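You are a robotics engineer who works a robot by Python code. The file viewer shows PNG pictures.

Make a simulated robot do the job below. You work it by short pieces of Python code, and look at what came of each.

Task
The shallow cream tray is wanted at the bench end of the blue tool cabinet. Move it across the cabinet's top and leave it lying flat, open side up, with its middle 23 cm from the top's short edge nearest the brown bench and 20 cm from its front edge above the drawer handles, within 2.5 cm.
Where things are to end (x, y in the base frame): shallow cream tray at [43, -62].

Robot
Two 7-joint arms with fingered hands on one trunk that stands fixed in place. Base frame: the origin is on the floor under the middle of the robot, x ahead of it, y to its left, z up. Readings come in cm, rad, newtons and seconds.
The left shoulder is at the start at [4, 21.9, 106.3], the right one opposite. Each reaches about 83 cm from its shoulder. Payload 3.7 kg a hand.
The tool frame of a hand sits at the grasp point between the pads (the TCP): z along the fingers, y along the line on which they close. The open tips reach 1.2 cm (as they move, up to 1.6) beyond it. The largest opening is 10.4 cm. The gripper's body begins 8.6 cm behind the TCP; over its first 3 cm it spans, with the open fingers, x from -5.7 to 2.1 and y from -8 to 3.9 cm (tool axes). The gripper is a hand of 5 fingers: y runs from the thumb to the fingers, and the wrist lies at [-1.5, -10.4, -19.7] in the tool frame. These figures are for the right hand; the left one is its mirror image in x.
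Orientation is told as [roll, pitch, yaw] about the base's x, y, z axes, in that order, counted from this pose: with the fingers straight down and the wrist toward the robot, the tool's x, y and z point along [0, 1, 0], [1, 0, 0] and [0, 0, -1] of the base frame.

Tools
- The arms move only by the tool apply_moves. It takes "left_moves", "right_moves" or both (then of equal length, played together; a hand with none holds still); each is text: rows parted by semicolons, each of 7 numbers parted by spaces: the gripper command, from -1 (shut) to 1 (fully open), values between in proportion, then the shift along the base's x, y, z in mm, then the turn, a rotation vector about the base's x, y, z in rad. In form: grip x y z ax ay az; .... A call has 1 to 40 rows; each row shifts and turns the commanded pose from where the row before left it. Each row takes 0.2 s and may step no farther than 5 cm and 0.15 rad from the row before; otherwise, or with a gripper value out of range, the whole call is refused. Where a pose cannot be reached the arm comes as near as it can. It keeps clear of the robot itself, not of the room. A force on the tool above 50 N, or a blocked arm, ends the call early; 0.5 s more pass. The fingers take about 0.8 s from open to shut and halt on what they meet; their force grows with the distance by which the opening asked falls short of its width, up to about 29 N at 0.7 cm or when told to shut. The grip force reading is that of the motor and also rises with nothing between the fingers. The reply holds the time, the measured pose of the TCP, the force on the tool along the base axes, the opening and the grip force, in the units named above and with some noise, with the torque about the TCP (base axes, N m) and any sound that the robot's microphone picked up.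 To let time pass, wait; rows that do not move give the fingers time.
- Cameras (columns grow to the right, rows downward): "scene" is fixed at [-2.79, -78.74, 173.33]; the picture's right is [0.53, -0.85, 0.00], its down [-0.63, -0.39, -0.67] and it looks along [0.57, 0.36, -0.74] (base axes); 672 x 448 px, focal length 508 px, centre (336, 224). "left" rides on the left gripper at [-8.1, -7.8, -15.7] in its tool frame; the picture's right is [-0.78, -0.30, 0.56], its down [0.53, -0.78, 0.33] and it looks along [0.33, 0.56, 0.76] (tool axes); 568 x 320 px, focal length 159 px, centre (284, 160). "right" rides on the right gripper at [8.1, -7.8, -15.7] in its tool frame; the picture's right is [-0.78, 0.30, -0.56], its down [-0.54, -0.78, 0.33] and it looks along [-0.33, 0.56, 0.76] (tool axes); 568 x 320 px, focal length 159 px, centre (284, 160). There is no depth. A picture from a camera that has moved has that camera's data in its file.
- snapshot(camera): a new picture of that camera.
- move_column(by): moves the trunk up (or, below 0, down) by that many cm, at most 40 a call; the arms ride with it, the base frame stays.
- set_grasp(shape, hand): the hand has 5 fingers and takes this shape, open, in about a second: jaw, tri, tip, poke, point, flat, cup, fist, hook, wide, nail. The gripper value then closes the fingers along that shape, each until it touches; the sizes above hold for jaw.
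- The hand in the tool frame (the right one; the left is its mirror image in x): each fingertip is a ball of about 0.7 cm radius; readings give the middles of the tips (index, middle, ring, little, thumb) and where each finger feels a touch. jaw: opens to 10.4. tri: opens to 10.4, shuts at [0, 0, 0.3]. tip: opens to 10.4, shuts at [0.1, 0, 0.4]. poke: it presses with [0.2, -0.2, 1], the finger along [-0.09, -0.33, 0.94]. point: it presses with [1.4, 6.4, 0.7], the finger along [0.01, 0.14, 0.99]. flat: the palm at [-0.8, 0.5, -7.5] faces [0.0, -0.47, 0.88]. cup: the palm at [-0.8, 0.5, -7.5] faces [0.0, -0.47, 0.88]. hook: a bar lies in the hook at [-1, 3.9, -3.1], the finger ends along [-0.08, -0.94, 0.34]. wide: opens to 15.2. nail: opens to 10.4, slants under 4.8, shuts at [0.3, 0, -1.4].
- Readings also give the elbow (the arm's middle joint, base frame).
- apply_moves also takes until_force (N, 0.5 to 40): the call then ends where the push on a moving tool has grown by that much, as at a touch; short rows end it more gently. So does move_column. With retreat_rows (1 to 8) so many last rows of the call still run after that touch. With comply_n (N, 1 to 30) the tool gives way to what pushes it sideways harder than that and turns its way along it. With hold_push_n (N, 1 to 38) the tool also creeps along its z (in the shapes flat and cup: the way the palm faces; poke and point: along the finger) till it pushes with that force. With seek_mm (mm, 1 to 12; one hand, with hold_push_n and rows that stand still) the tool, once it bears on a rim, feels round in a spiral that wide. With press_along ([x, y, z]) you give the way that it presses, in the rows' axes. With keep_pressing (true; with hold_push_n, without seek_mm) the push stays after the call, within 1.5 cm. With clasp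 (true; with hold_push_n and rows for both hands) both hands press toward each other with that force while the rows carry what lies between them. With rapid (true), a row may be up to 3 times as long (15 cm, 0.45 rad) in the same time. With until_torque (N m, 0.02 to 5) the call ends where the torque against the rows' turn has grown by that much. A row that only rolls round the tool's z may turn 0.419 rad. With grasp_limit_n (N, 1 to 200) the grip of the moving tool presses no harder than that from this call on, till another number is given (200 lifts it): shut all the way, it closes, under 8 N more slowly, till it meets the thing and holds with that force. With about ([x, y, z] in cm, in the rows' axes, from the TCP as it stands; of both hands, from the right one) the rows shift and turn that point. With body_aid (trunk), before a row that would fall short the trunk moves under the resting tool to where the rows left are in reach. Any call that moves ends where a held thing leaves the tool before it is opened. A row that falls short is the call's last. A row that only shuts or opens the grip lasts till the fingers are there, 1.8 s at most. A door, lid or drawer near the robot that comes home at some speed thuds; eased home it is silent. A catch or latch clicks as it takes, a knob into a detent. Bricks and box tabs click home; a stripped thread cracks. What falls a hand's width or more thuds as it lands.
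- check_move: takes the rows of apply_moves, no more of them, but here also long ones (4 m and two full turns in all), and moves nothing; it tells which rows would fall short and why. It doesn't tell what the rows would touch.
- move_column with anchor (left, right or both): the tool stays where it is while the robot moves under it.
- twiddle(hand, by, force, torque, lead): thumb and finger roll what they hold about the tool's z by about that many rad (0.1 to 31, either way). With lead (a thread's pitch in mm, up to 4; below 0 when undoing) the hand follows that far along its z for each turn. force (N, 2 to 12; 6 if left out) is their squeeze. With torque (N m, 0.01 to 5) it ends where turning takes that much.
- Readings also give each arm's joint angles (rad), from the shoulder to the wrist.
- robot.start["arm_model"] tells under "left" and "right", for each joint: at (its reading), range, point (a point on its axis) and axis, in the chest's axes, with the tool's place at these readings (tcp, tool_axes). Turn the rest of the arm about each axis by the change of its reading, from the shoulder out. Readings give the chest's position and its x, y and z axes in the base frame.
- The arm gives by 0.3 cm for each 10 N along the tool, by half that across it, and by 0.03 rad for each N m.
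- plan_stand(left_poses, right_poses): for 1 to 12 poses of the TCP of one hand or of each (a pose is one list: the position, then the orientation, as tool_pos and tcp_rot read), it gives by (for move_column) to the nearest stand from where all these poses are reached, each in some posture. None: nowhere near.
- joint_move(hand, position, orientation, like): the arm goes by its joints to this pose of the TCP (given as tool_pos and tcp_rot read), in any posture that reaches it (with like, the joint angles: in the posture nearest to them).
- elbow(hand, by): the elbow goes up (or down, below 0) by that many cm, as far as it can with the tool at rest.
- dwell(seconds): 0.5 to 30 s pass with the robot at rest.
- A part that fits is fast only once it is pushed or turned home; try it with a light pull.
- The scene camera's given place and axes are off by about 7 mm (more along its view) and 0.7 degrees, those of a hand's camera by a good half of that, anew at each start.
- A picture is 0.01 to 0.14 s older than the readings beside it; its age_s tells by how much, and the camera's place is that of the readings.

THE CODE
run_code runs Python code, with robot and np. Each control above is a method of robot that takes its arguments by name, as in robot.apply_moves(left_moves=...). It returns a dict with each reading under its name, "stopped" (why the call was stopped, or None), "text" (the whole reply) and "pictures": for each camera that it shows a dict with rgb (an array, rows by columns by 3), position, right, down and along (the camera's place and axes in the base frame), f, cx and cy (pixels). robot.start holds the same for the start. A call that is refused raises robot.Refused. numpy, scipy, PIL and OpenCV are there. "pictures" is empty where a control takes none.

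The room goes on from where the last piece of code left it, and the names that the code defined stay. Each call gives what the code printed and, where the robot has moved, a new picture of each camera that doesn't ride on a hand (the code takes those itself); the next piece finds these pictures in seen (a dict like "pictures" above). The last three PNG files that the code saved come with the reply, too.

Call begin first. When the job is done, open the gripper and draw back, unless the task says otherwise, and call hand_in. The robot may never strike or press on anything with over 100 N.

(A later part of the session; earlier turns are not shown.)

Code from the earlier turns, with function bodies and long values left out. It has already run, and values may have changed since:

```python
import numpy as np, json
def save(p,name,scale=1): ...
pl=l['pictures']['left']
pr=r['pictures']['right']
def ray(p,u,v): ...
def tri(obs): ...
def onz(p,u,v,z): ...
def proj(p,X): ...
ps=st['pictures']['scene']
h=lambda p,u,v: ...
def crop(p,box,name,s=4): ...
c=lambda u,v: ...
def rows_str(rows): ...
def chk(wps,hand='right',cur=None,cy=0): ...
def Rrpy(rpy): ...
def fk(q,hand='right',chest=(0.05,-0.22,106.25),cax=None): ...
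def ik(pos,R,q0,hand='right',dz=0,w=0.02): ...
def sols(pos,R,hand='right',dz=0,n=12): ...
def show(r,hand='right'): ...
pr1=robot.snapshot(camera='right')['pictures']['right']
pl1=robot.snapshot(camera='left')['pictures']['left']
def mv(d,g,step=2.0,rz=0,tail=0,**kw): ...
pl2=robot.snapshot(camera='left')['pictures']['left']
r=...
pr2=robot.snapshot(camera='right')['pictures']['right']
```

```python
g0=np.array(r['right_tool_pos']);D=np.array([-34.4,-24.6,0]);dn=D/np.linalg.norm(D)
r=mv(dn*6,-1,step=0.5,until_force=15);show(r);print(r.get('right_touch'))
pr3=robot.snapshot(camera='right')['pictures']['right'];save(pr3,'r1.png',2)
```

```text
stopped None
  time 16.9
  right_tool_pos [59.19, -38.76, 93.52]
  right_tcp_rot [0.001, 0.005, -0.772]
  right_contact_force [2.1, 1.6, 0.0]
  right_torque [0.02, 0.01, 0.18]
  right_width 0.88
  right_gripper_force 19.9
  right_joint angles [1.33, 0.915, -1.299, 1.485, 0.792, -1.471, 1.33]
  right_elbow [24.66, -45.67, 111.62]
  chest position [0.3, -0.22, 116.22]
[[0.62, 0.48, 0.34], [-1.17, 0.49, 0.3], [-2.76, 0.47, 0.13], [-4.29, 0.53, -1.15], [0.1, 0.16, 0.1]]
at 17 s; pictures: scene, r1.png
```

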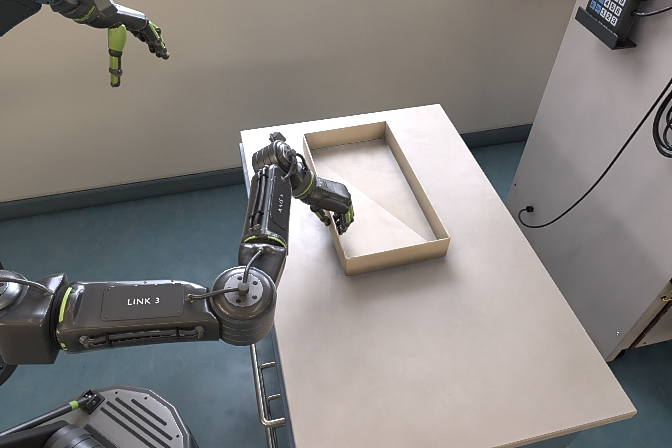

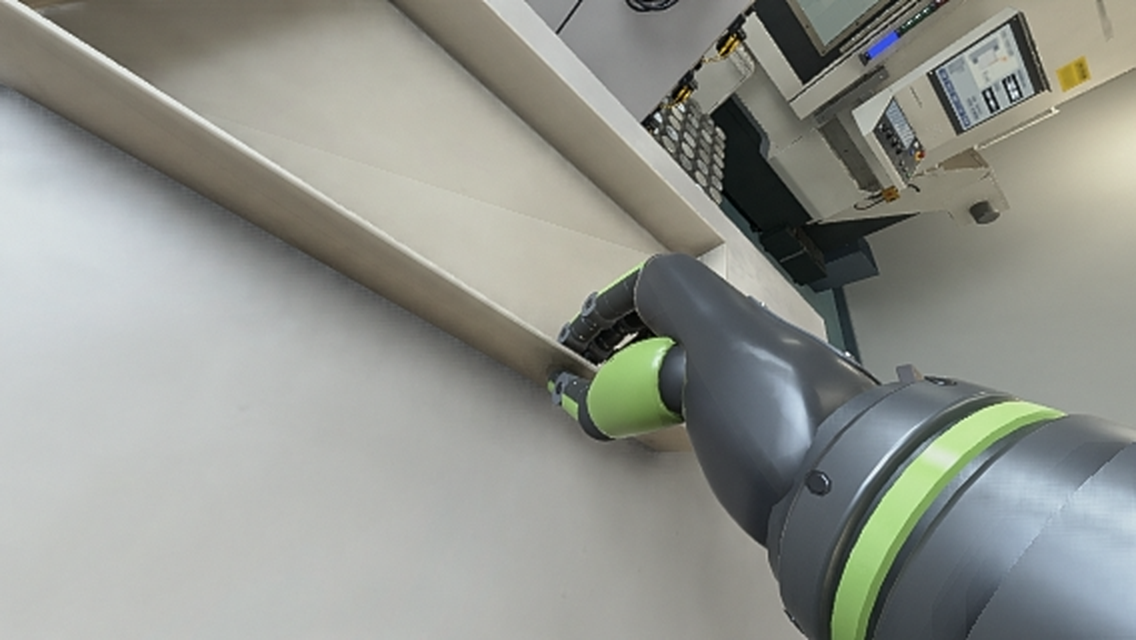

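```python
r=mv(dn*18,-1,step=0.6,until_force=15);show(r);print(r.get('right_touch'))
pr3=robot.snapshot(camera='right')['pictures']['right'];save(pr3,'r1.png',2)
```

```text
stopped None
  time 24.6
  right_tool_pos [44.59, -49.22, 93.4]
  right_tcp_rot [-0.001, 0.007, -0.77]
  right_contact_force [1.6, 1.2, 1.4]
  right_torque [0.0, 0.01, 0.15]
  right_width 0.61
  right_gripper_force 20.1
  right_joint angles [1.23, 1.487, -1.295, 1.922, 0.904, -1.312, 1.304]
  right_elbow [8.71, -53.42, 114.85]
  chest position [0.23, -0.25, 115.82]
[[0.68, 0.47, 0.28], [-1.13, 0.45, 0.36], [-2.67, 0.44, 0.07], [-4.28, 0.37, -1.21], [0.17, 0.04, 0.1]]
at 25 s; pictures: scene, r1.png
```

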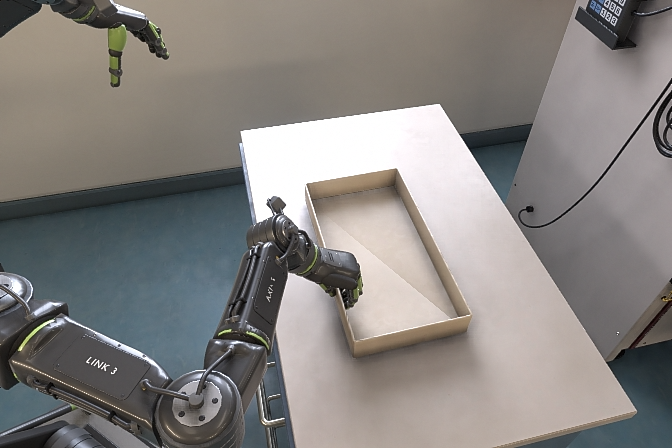

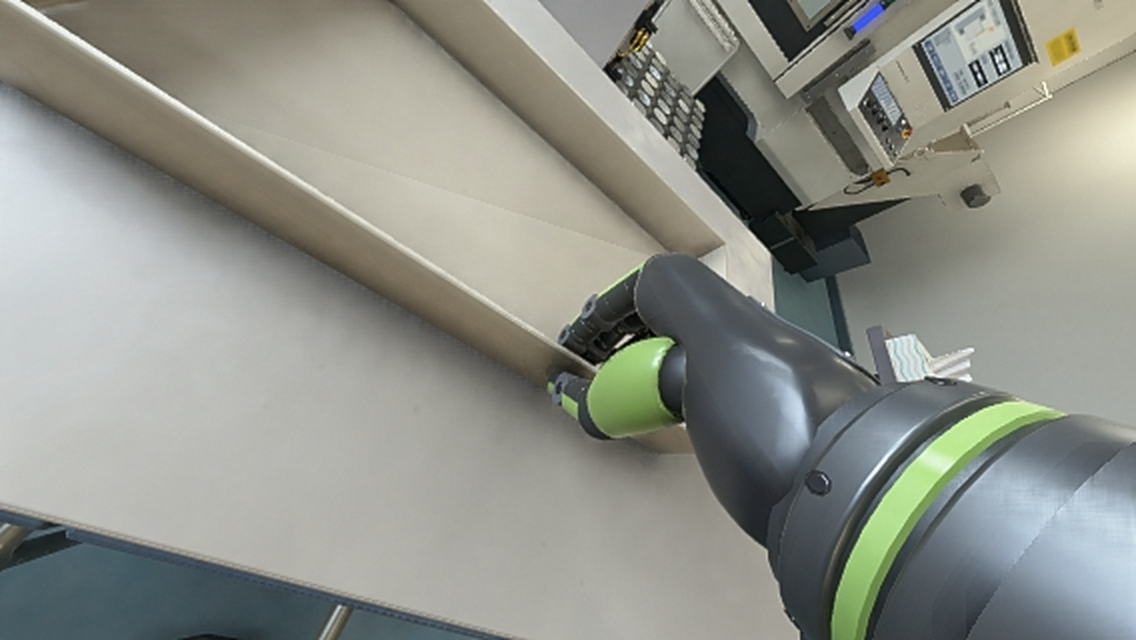

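```python
s=seen['scene']
P={n:onz(s,u,v,95.5) for n,(u,v) in dict(A=(305,184),B=(398,168),C=(472,315),D=(354.5,342)).items()}
print(P,sum(P.values())/4)
print(robot.check_move(right_moves=rows_str([[-1,*(dn*6),0,0,0]]*30))['text'])
r=mv(dn*15,-1,step=0.5,until_force=15);show(r);print(r.get('right_touch'))
pr3=robot.snapshot(camera='right')['pictures']['right'];save(pr3,'r1.png',2)
s=robot.snapshot(camera='scene')['pictures']['scene'];save(s,'s1.png',2)
```

```text
{'A': array([ 63.84, -28.67,  95.5 ]), 'B': array([ 79.67, -43.75,  95.5 ]), 'C': array([ 51.62, -73.14,  95.5 ]), 'D': array([ 35.86, -58.17,  95.5 ])} [ 57.75 -50.93  95.5 ]
every row is in reach
right fingertips at the last pose, as now bent (base frame): [[31.0, -60.0, 93.1], [29.8, -61.2, 93.1], [28.7, -62.4, 93.3], [27.5, -63.5, 94.6], [29.6, -59.4, 93.3]]
stopped None
  time 31.2
  right_tool_pos [32.56, -57.78, 93.39]
  right_tcp_rot [-0.001, 0.007, -0.772]
  right_contact_force [0.7, 0.9, 3.2]
  right_torque [0.01, 0.0, 0.2]
  right_width 0.59
  right_gripper_force 19.5
  right_joint angles [1.15, 1.936, -1.372, 2.025, 1.028, -0.97, 1.121]
  right_elbow [-4.77, -52.16, 120.31]
  chest position [0.2, -0.24, 115.83]
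[[0.62, 0.46, 0.28], [-1.04, 0.36, 0.3], [-2.72, 0.38, 0.08], [-4.33, 0.52, -1.15], [0.07, -0.01, 0.12]]
at 31 s; pictures: scene, r1.png, s1.png
```

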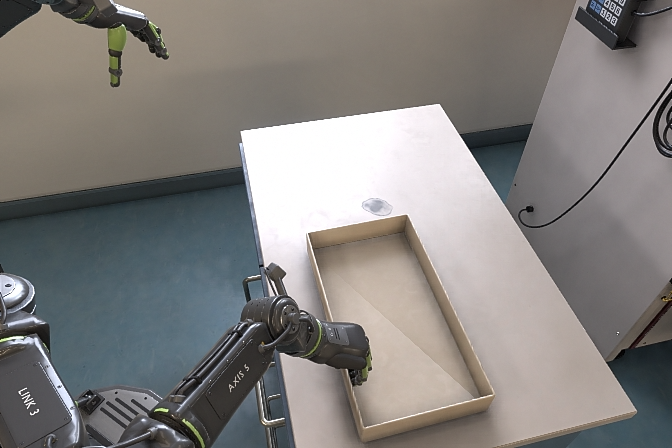

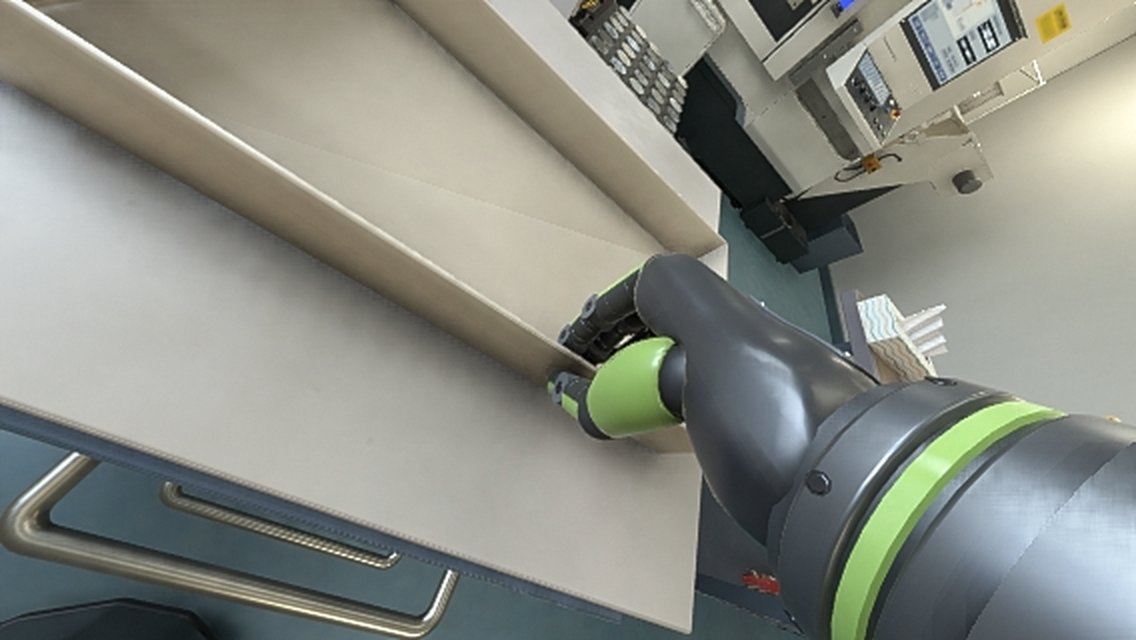

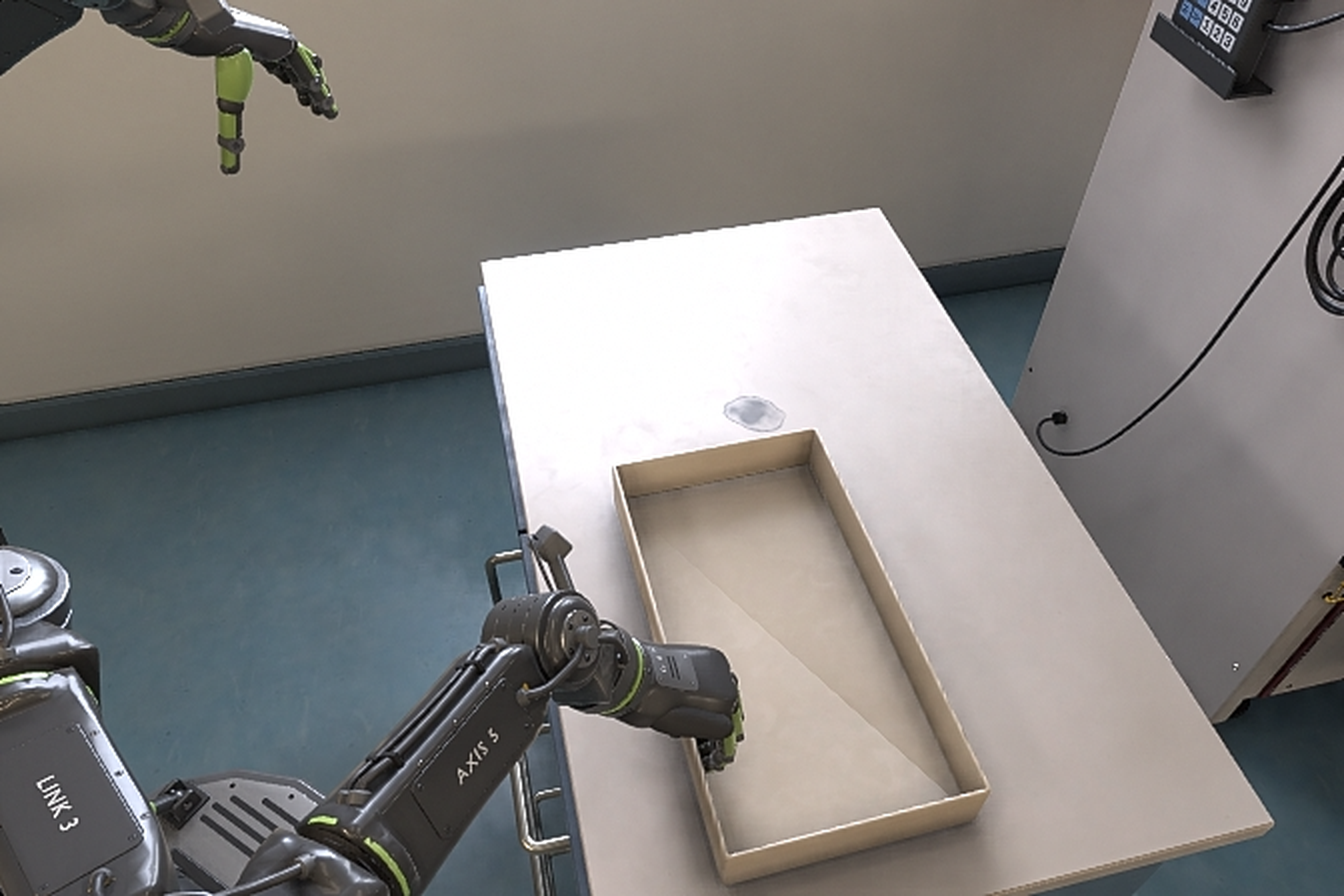

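```python
crop(s,(345,185,410,230),'c.png',12)
print('patch',onz(s,377,206.5,90.5),onz(s,362,205,90.5),onz(s,393,208,90.5))
zt=90.5
FL=onz(s,241,131,zt);FE=onz(s,295,447,zt);NR=onz(s,636.5,411.5,zt);NE=onz(s,495,447,zt)
uu=(FL-FE)/np.linalg.norm(FL-FE);ww=np.array([uu[1],-uu[0],0])
print('u',uu,'short edge dir',(NR-NE)/np.linalg.norm(NR-NE))
def rel(X): return (X-NE)@uu,(X-FE)@ww
P={n:onz(s,u/2,v/2,95.5) for n,(u,v) in dict(A=(613,467),B=(815,429),C=(990,789),D=(725,857)).items()}
M=sum(P.values())/4;print(P,M,rel(M),[np.linalg.norm(P[a]-P[b]) for a,b in ('AB','BC','CD','DA')])
print('NL by right cam',onz(pr3,690/2,633/2,zt),'edge pts',onz(pr3,0,398/2,zt),onz(pr3,702/2,480/2,zt),onz(pr3,721/2,190/2,zt), 'NL scene',FE+uu*((NE-FE)@uu))
crop(s,(330,370,520,448),'c2.png',6)
```

```text
patch [ 70.69 -43.56  90.5 ] [ 69.28 -40.43  90.5 ] [ 72.2  -46.87  90.5 ]
u [0.7  0.71 0.  ] short edge dir [ 0.71 -0.71  0.  ]
{'A': array([ 51.87, -37.26,  95.5 ]), 'B': array([ 67.61, -52.27,  95.5 ]), 'C': array([ 39.73, -81.81,  95.5 ]), 'D': array([ 23.91, -66.69,  95.5 ])} [ 45.78 -59.51  95.5 ] (np.float64(26.240774723425137), np.float64(20.883670191094623)) [np.float64(21.74646959795997), np.float64(40.616187923712445), np.float64(21.87483541839772), np.float64(40.595541237887794)]
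NL by right cam [ 13.91 -62.94  90.5 ] edge pts [ 38.01 -38.79  90.5 ] [ 20.77 -69.96  90.5 ] [  52.4  -101.05   90.5 ] NL scene [ 12.47 -63.4   90.5 ]
at 31 s; pictures: c.png, c2.png
```

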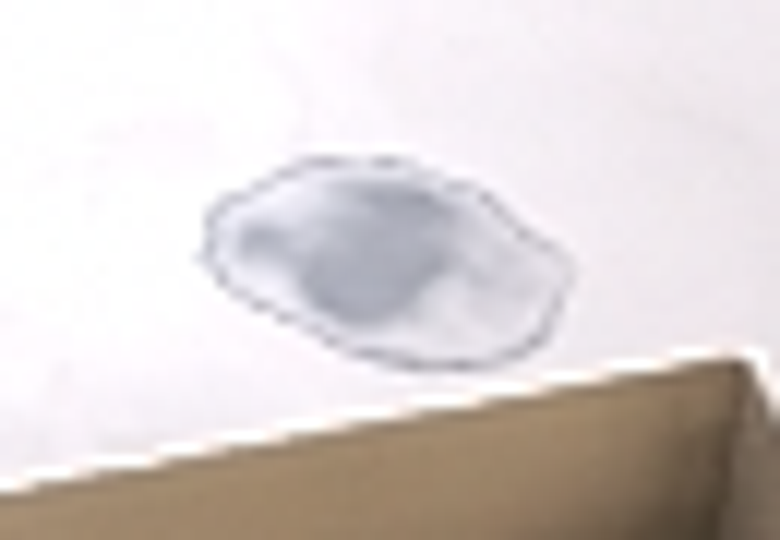

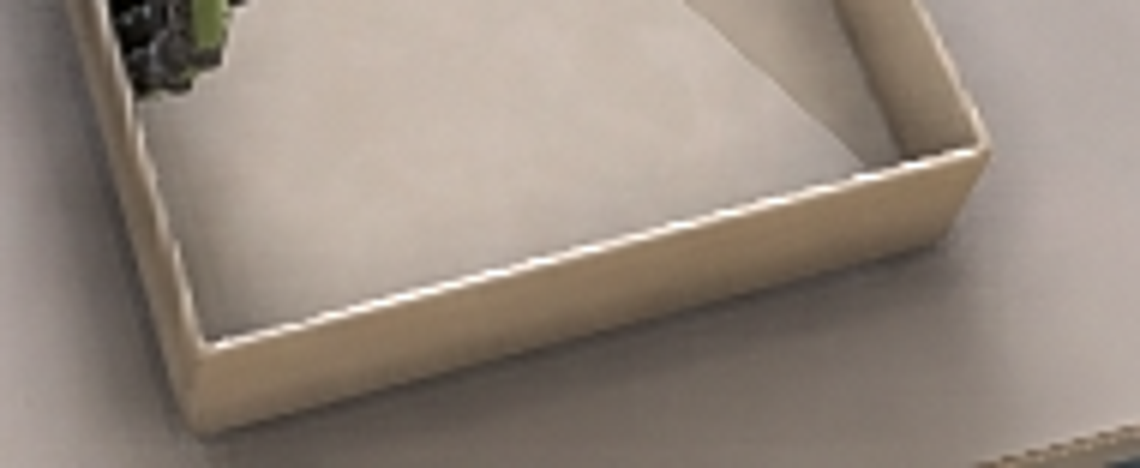

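```python
r=mv([-2.7,-1.95,0.05],-1,step=0.3,until_force=15);show(r)
pr4=robot.snapshot(camera='right')['pictures']['right'];save(pr4,'r1.png',2)
s=robot.snapshot(camera='scene')['pictures']['scene'];crop(s,(280,200,540,448),'s1.png',4)
```

```text
stopped None
  time 34.1
  right_tool_pos [29.82, -59.72, 93.45]
  right_tcp_rot [-0.001, 0.005, -0.772]
  right_contact_force [1.4, 1.4, 2.7]
  right_torque [-0.03, 0.01, 0.18]
  right_width 0.6
  right_gripper_force 20.2
  right_joint angles [1.14, 2.026, -1.405, 2.016, 1.072, -0.881, 1.045]
  right_elbow [-6.82, -51.4, 121.46]
  chest position [0.17, -0.25, 115.83]
at 34 s; pictures: scene, r1.png, s1.png
```

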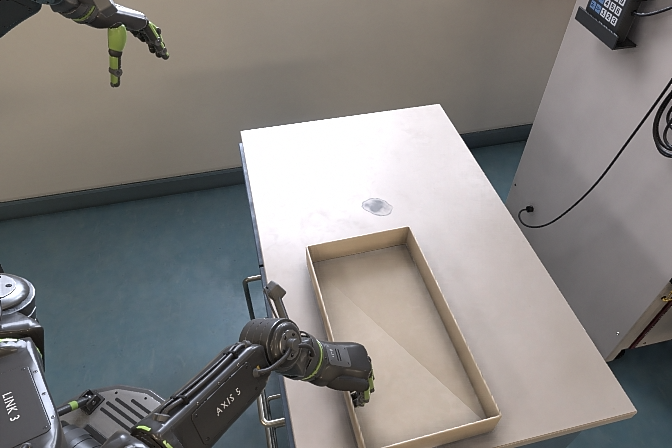

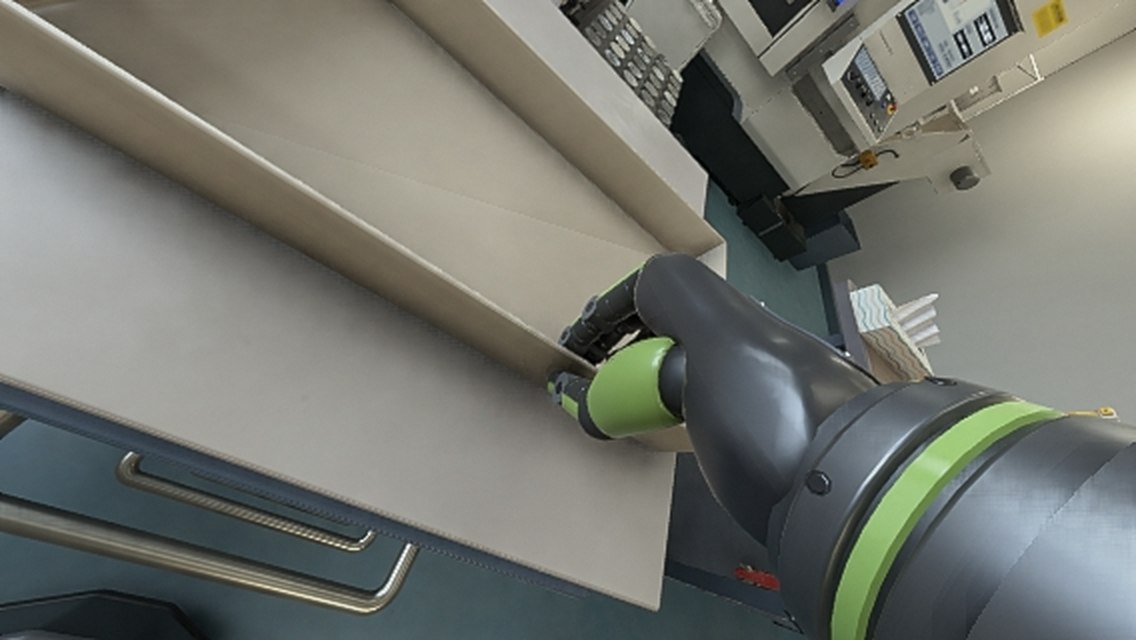

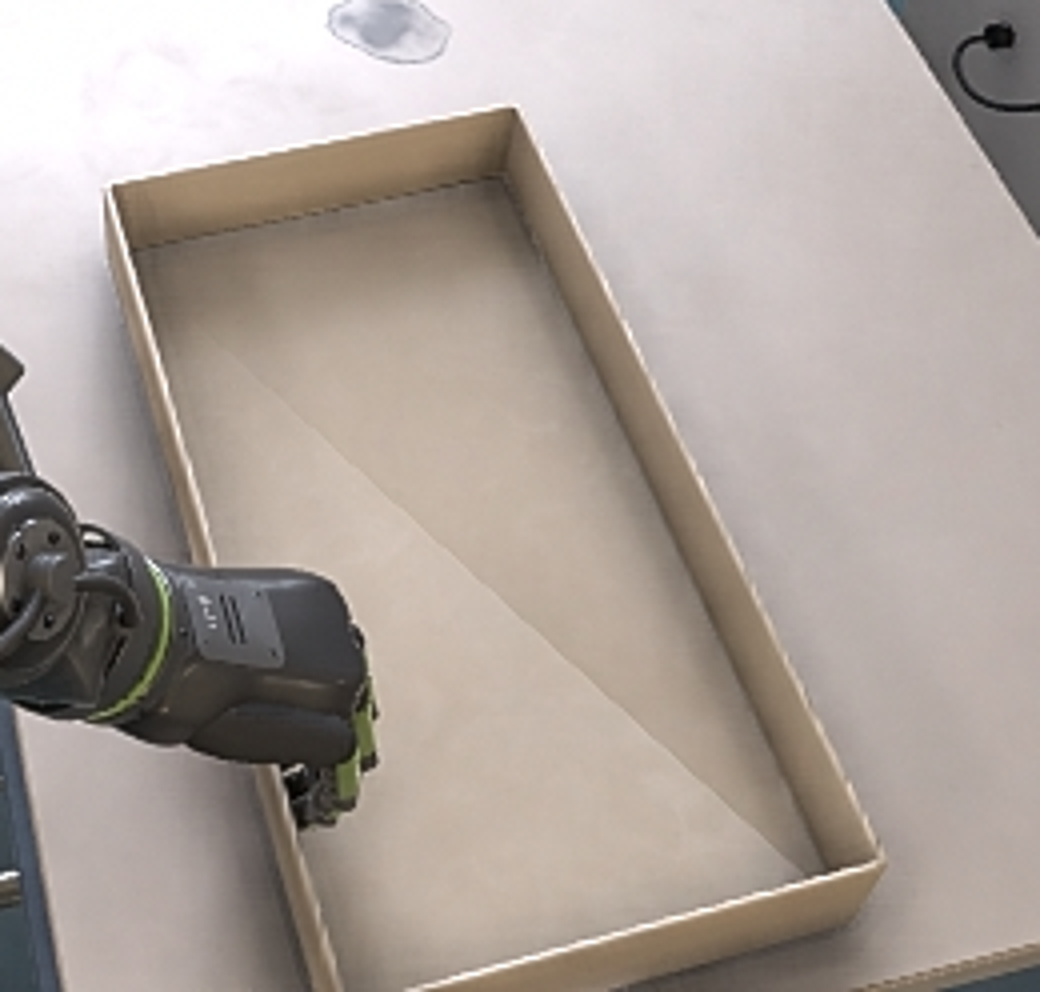

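```python
r=robot.apply_moves(right_moves=rows_str([[g,0,0,0,0,0,0] for g in (-0.85,-0.7,-0.5,-0.3,-0.1,-0.1,-0.1,-0.1)]));show(r);print(r.get('right_touch'))
r=mv([0,0,6],-0.1,step=0.6,until_force=5);show(r)
if not r['stopped']:
    r=mv([0,0,12],1,step=1.5);show(r)
pr5=robot.snapshot(camera='right')['pictures']['right'];save(pr5,'r1.png',2)
s=robot.snapshot(camera='scene')['pictures']['scene'];crop(s,(280,200,540,448),'s1.png',4)
```

```text
stopped None
  time 37.1
  right_tool_pos [29.81, -59.93, 93.36]
  right_tcp_rot [-0.001, 0.005, -0.778]
  right_contact_force [0.6, -0.8, -0.4]
  right_torque [-0.02, -0.03, 0.01]
  right_width 4.66
  right_gripper_force 0.0
  right_joint angles [1.14, 2.025, -1.405, 2.014, 1.07, -0.885, 1.052]
  right_elbow [-6.82, -51.4, 121.46]
  chest position [0.08, -0.28, 115.95]
None
stopped None
  time 40.6
  right_tool_pos [29.91, -59.81, 99.4]
  right_tcp_rot [0.001, 0.005, -0.778]
  right_contact_force [-0.3, -0.2, 0.4]
  right_torque [0.02, -0.02, 0.0]
  right_width 4.66
  right_gripper_force 0.0
  right_joint angles [1.215, 2.046, -1.272, 2.012, 1.206, -1.047, 0.92]
  right_elbow [-7.77, -50.86, 121.6]
  chest position [0.17, -0.36, 116.56]
stopped None
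  time 42.6
  right_tool_pos [29.84, -60.05, 111.27]
  right_tcp_rot [0.001, 0.005, -0.778]
  right_contact_force [1.0, -0.7, -0.4]
  right_torque [-0.01, -0.04, 0.0]
  right_width 10.14
  right_gripper_force 0.0
  right_joint angles [1.196, 1.993, -0.833, 1.888, 1.408, -1.415, 0.738]
  right_elbow [-6.27, -51.55, 121.82]
  chest position [0.15, -0.27, 116.04]
at 43 s; pictures: scene, r1.png, s1.png
```

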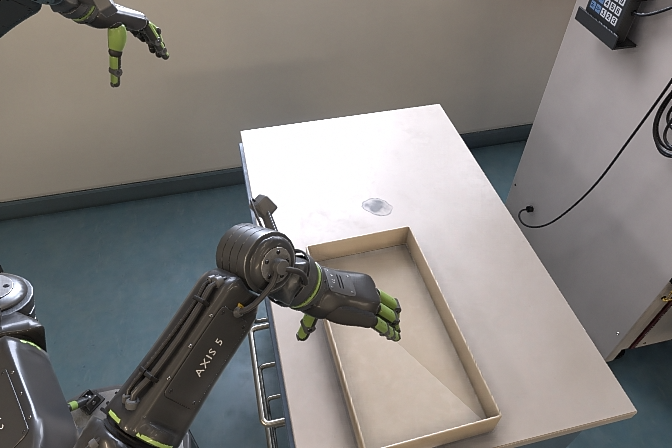

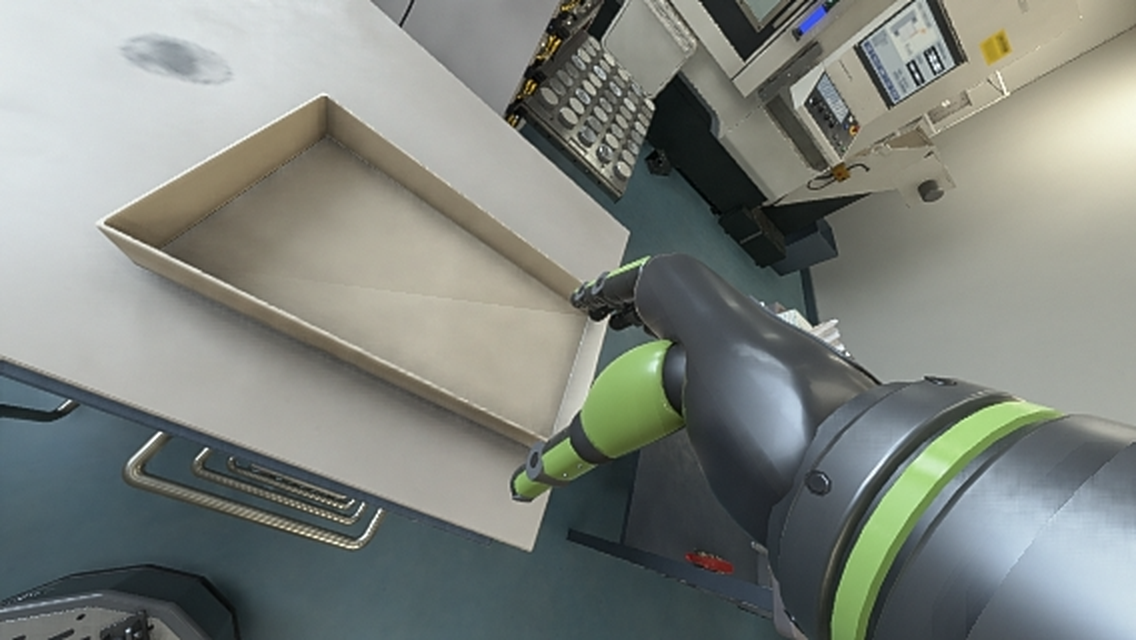

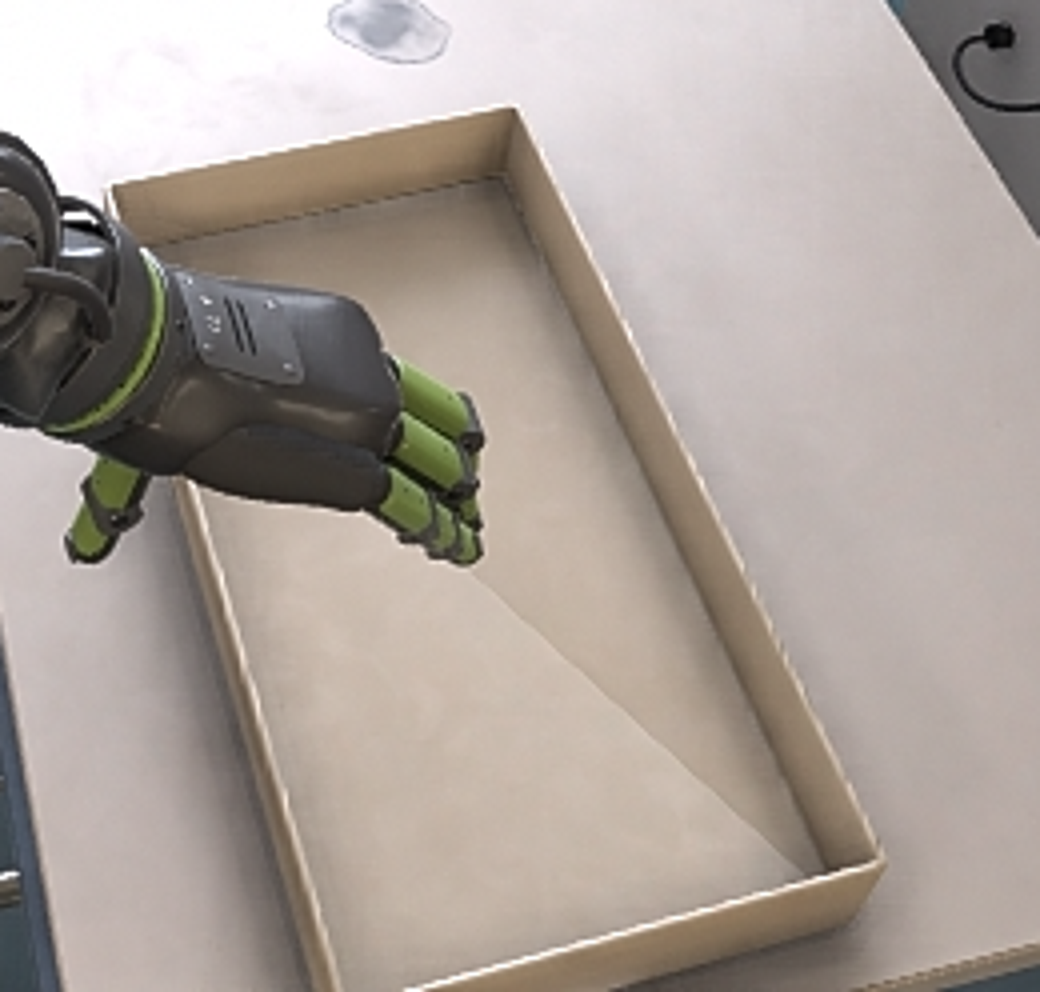

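```python
k=lambda u,v:(280+u/4,200+v/4)
A=onz(s,*k(105,187),95.5);B=onz(s,*k(516,105),95.5);C=onz(s,*k(886,860),95.5)
M=(A+C)/2;print('scene',A,B,C,M,rel(M))
A2=onz(pr5,96/2,224/2,95.5);B2=onz(pr5,325/2,94/2,95.5);NL=onz(pr5,531/2,550/2,90.4);NR2=onz(pr5,629/2,232/2,90.4)
M2=(A2+B2)/2-uu*20.35;print('hand',A2,B2,M2,NL,NR2,(M2-NL)@uu,(M2-NL)@ww)
print(tri([(s,*k(105,187)),h(pr5,96,224)]),tri([(s,*k(516,105)),h(pr5,325,94)]))
d=np.array([32,-42,120])-r['right_tool_pos']
print(robot.check_move(right_moves=rows_str([[1,*(d*10),0,0,0.5]]))['text'])
r=mv(d,1,step=1.5,rz=0.5,tail=2);show(r)
pr6=robot.snapshot(camera='right')['pictures']['right'];save(pr6,'r1.png',2)
```

```text
scene [ 48.95 -39.21  95.5 ] [ 64.78 -54.05  95.5 ] [ 37.12 -83.82  95.5 ] [ 43.03 -61.51  95.5 ] (np.float64(22.883985855113835), np.float64(20.34607189860696))
hand [ 49.67 -39.15  95.5 ] [ 65.3  -54.04  95.5 ] [ 43.14 -61.03  95.5 ] [ 13.79 -63.06  90.4 ] [  52.73 -101.4    90.4 ] 22.130210011333894 19.38628502893909
(array([ 49.45, -39.08,  95.29]), [0.31, 0.31]) (array([ 64.76, -54.03,  95.76]), [0.17, 0.17])
every row is in reach
right fingertips at the last pose, as now bent (base frame): [[37.8, -42.9, 119.8], [37.4, -44.5, 119.7], [37.0, -46.1, 120.1], [36.3, -47.5, 122.0], [26.3, -40.2, 119.9]]
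stopped None
  time 46.1
  right_tool_pos [31.97, -41.8, 120.09]
  right_tcp_rot [0.002, -0.003, -0.279]
  right_contact_force [0.2, -0.1, -0.5]
  right_torque [0.0, -0.02, 0.01]
  right_width 10.14
  right_gripper_force 0.0
  right_joint angles [1.258, 1.478, -0.267, 2.087, 1.532, -2.011, 0.744]
  right_elbow [7.91, -53.42, 117.24]
  chest position [0.17, -0.24, 116.59]
at 46 s; pictures: scene, r1.png
```

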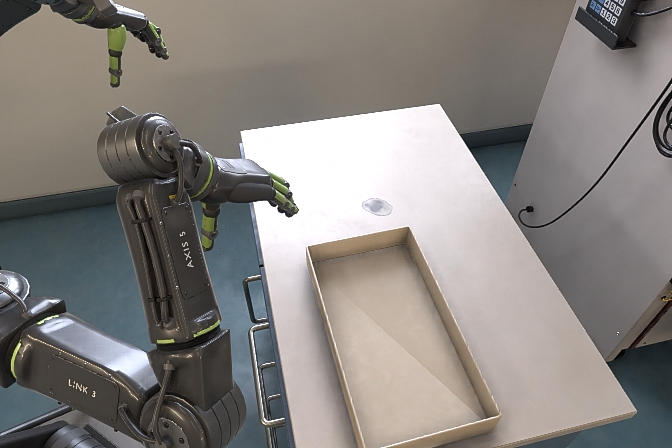

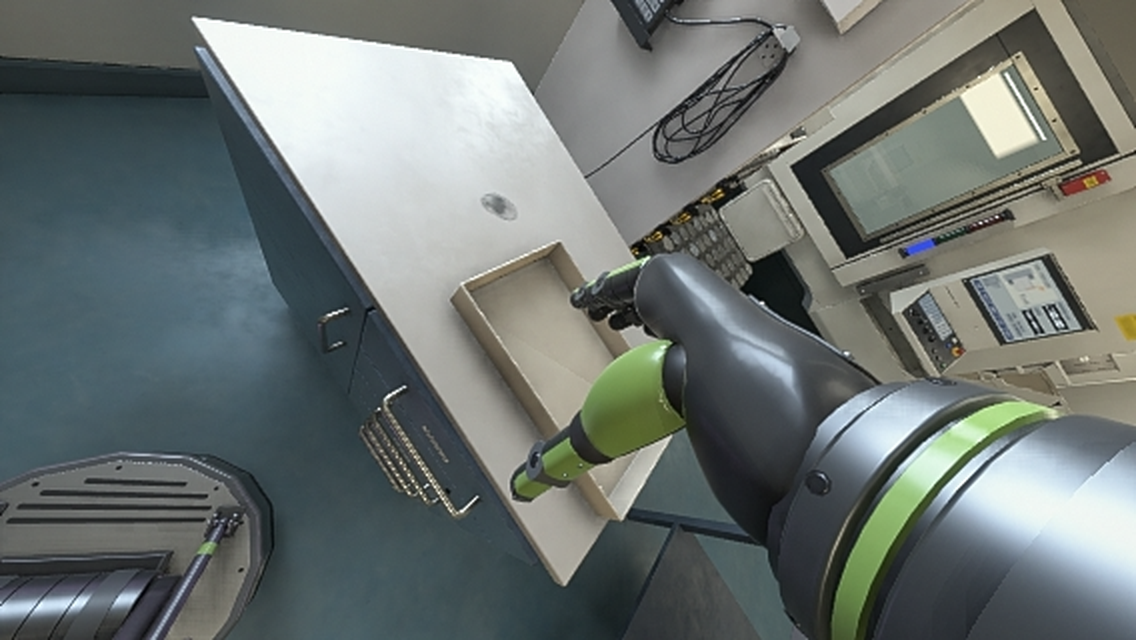

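Request:
hand_in()

```text
Handed in.
```

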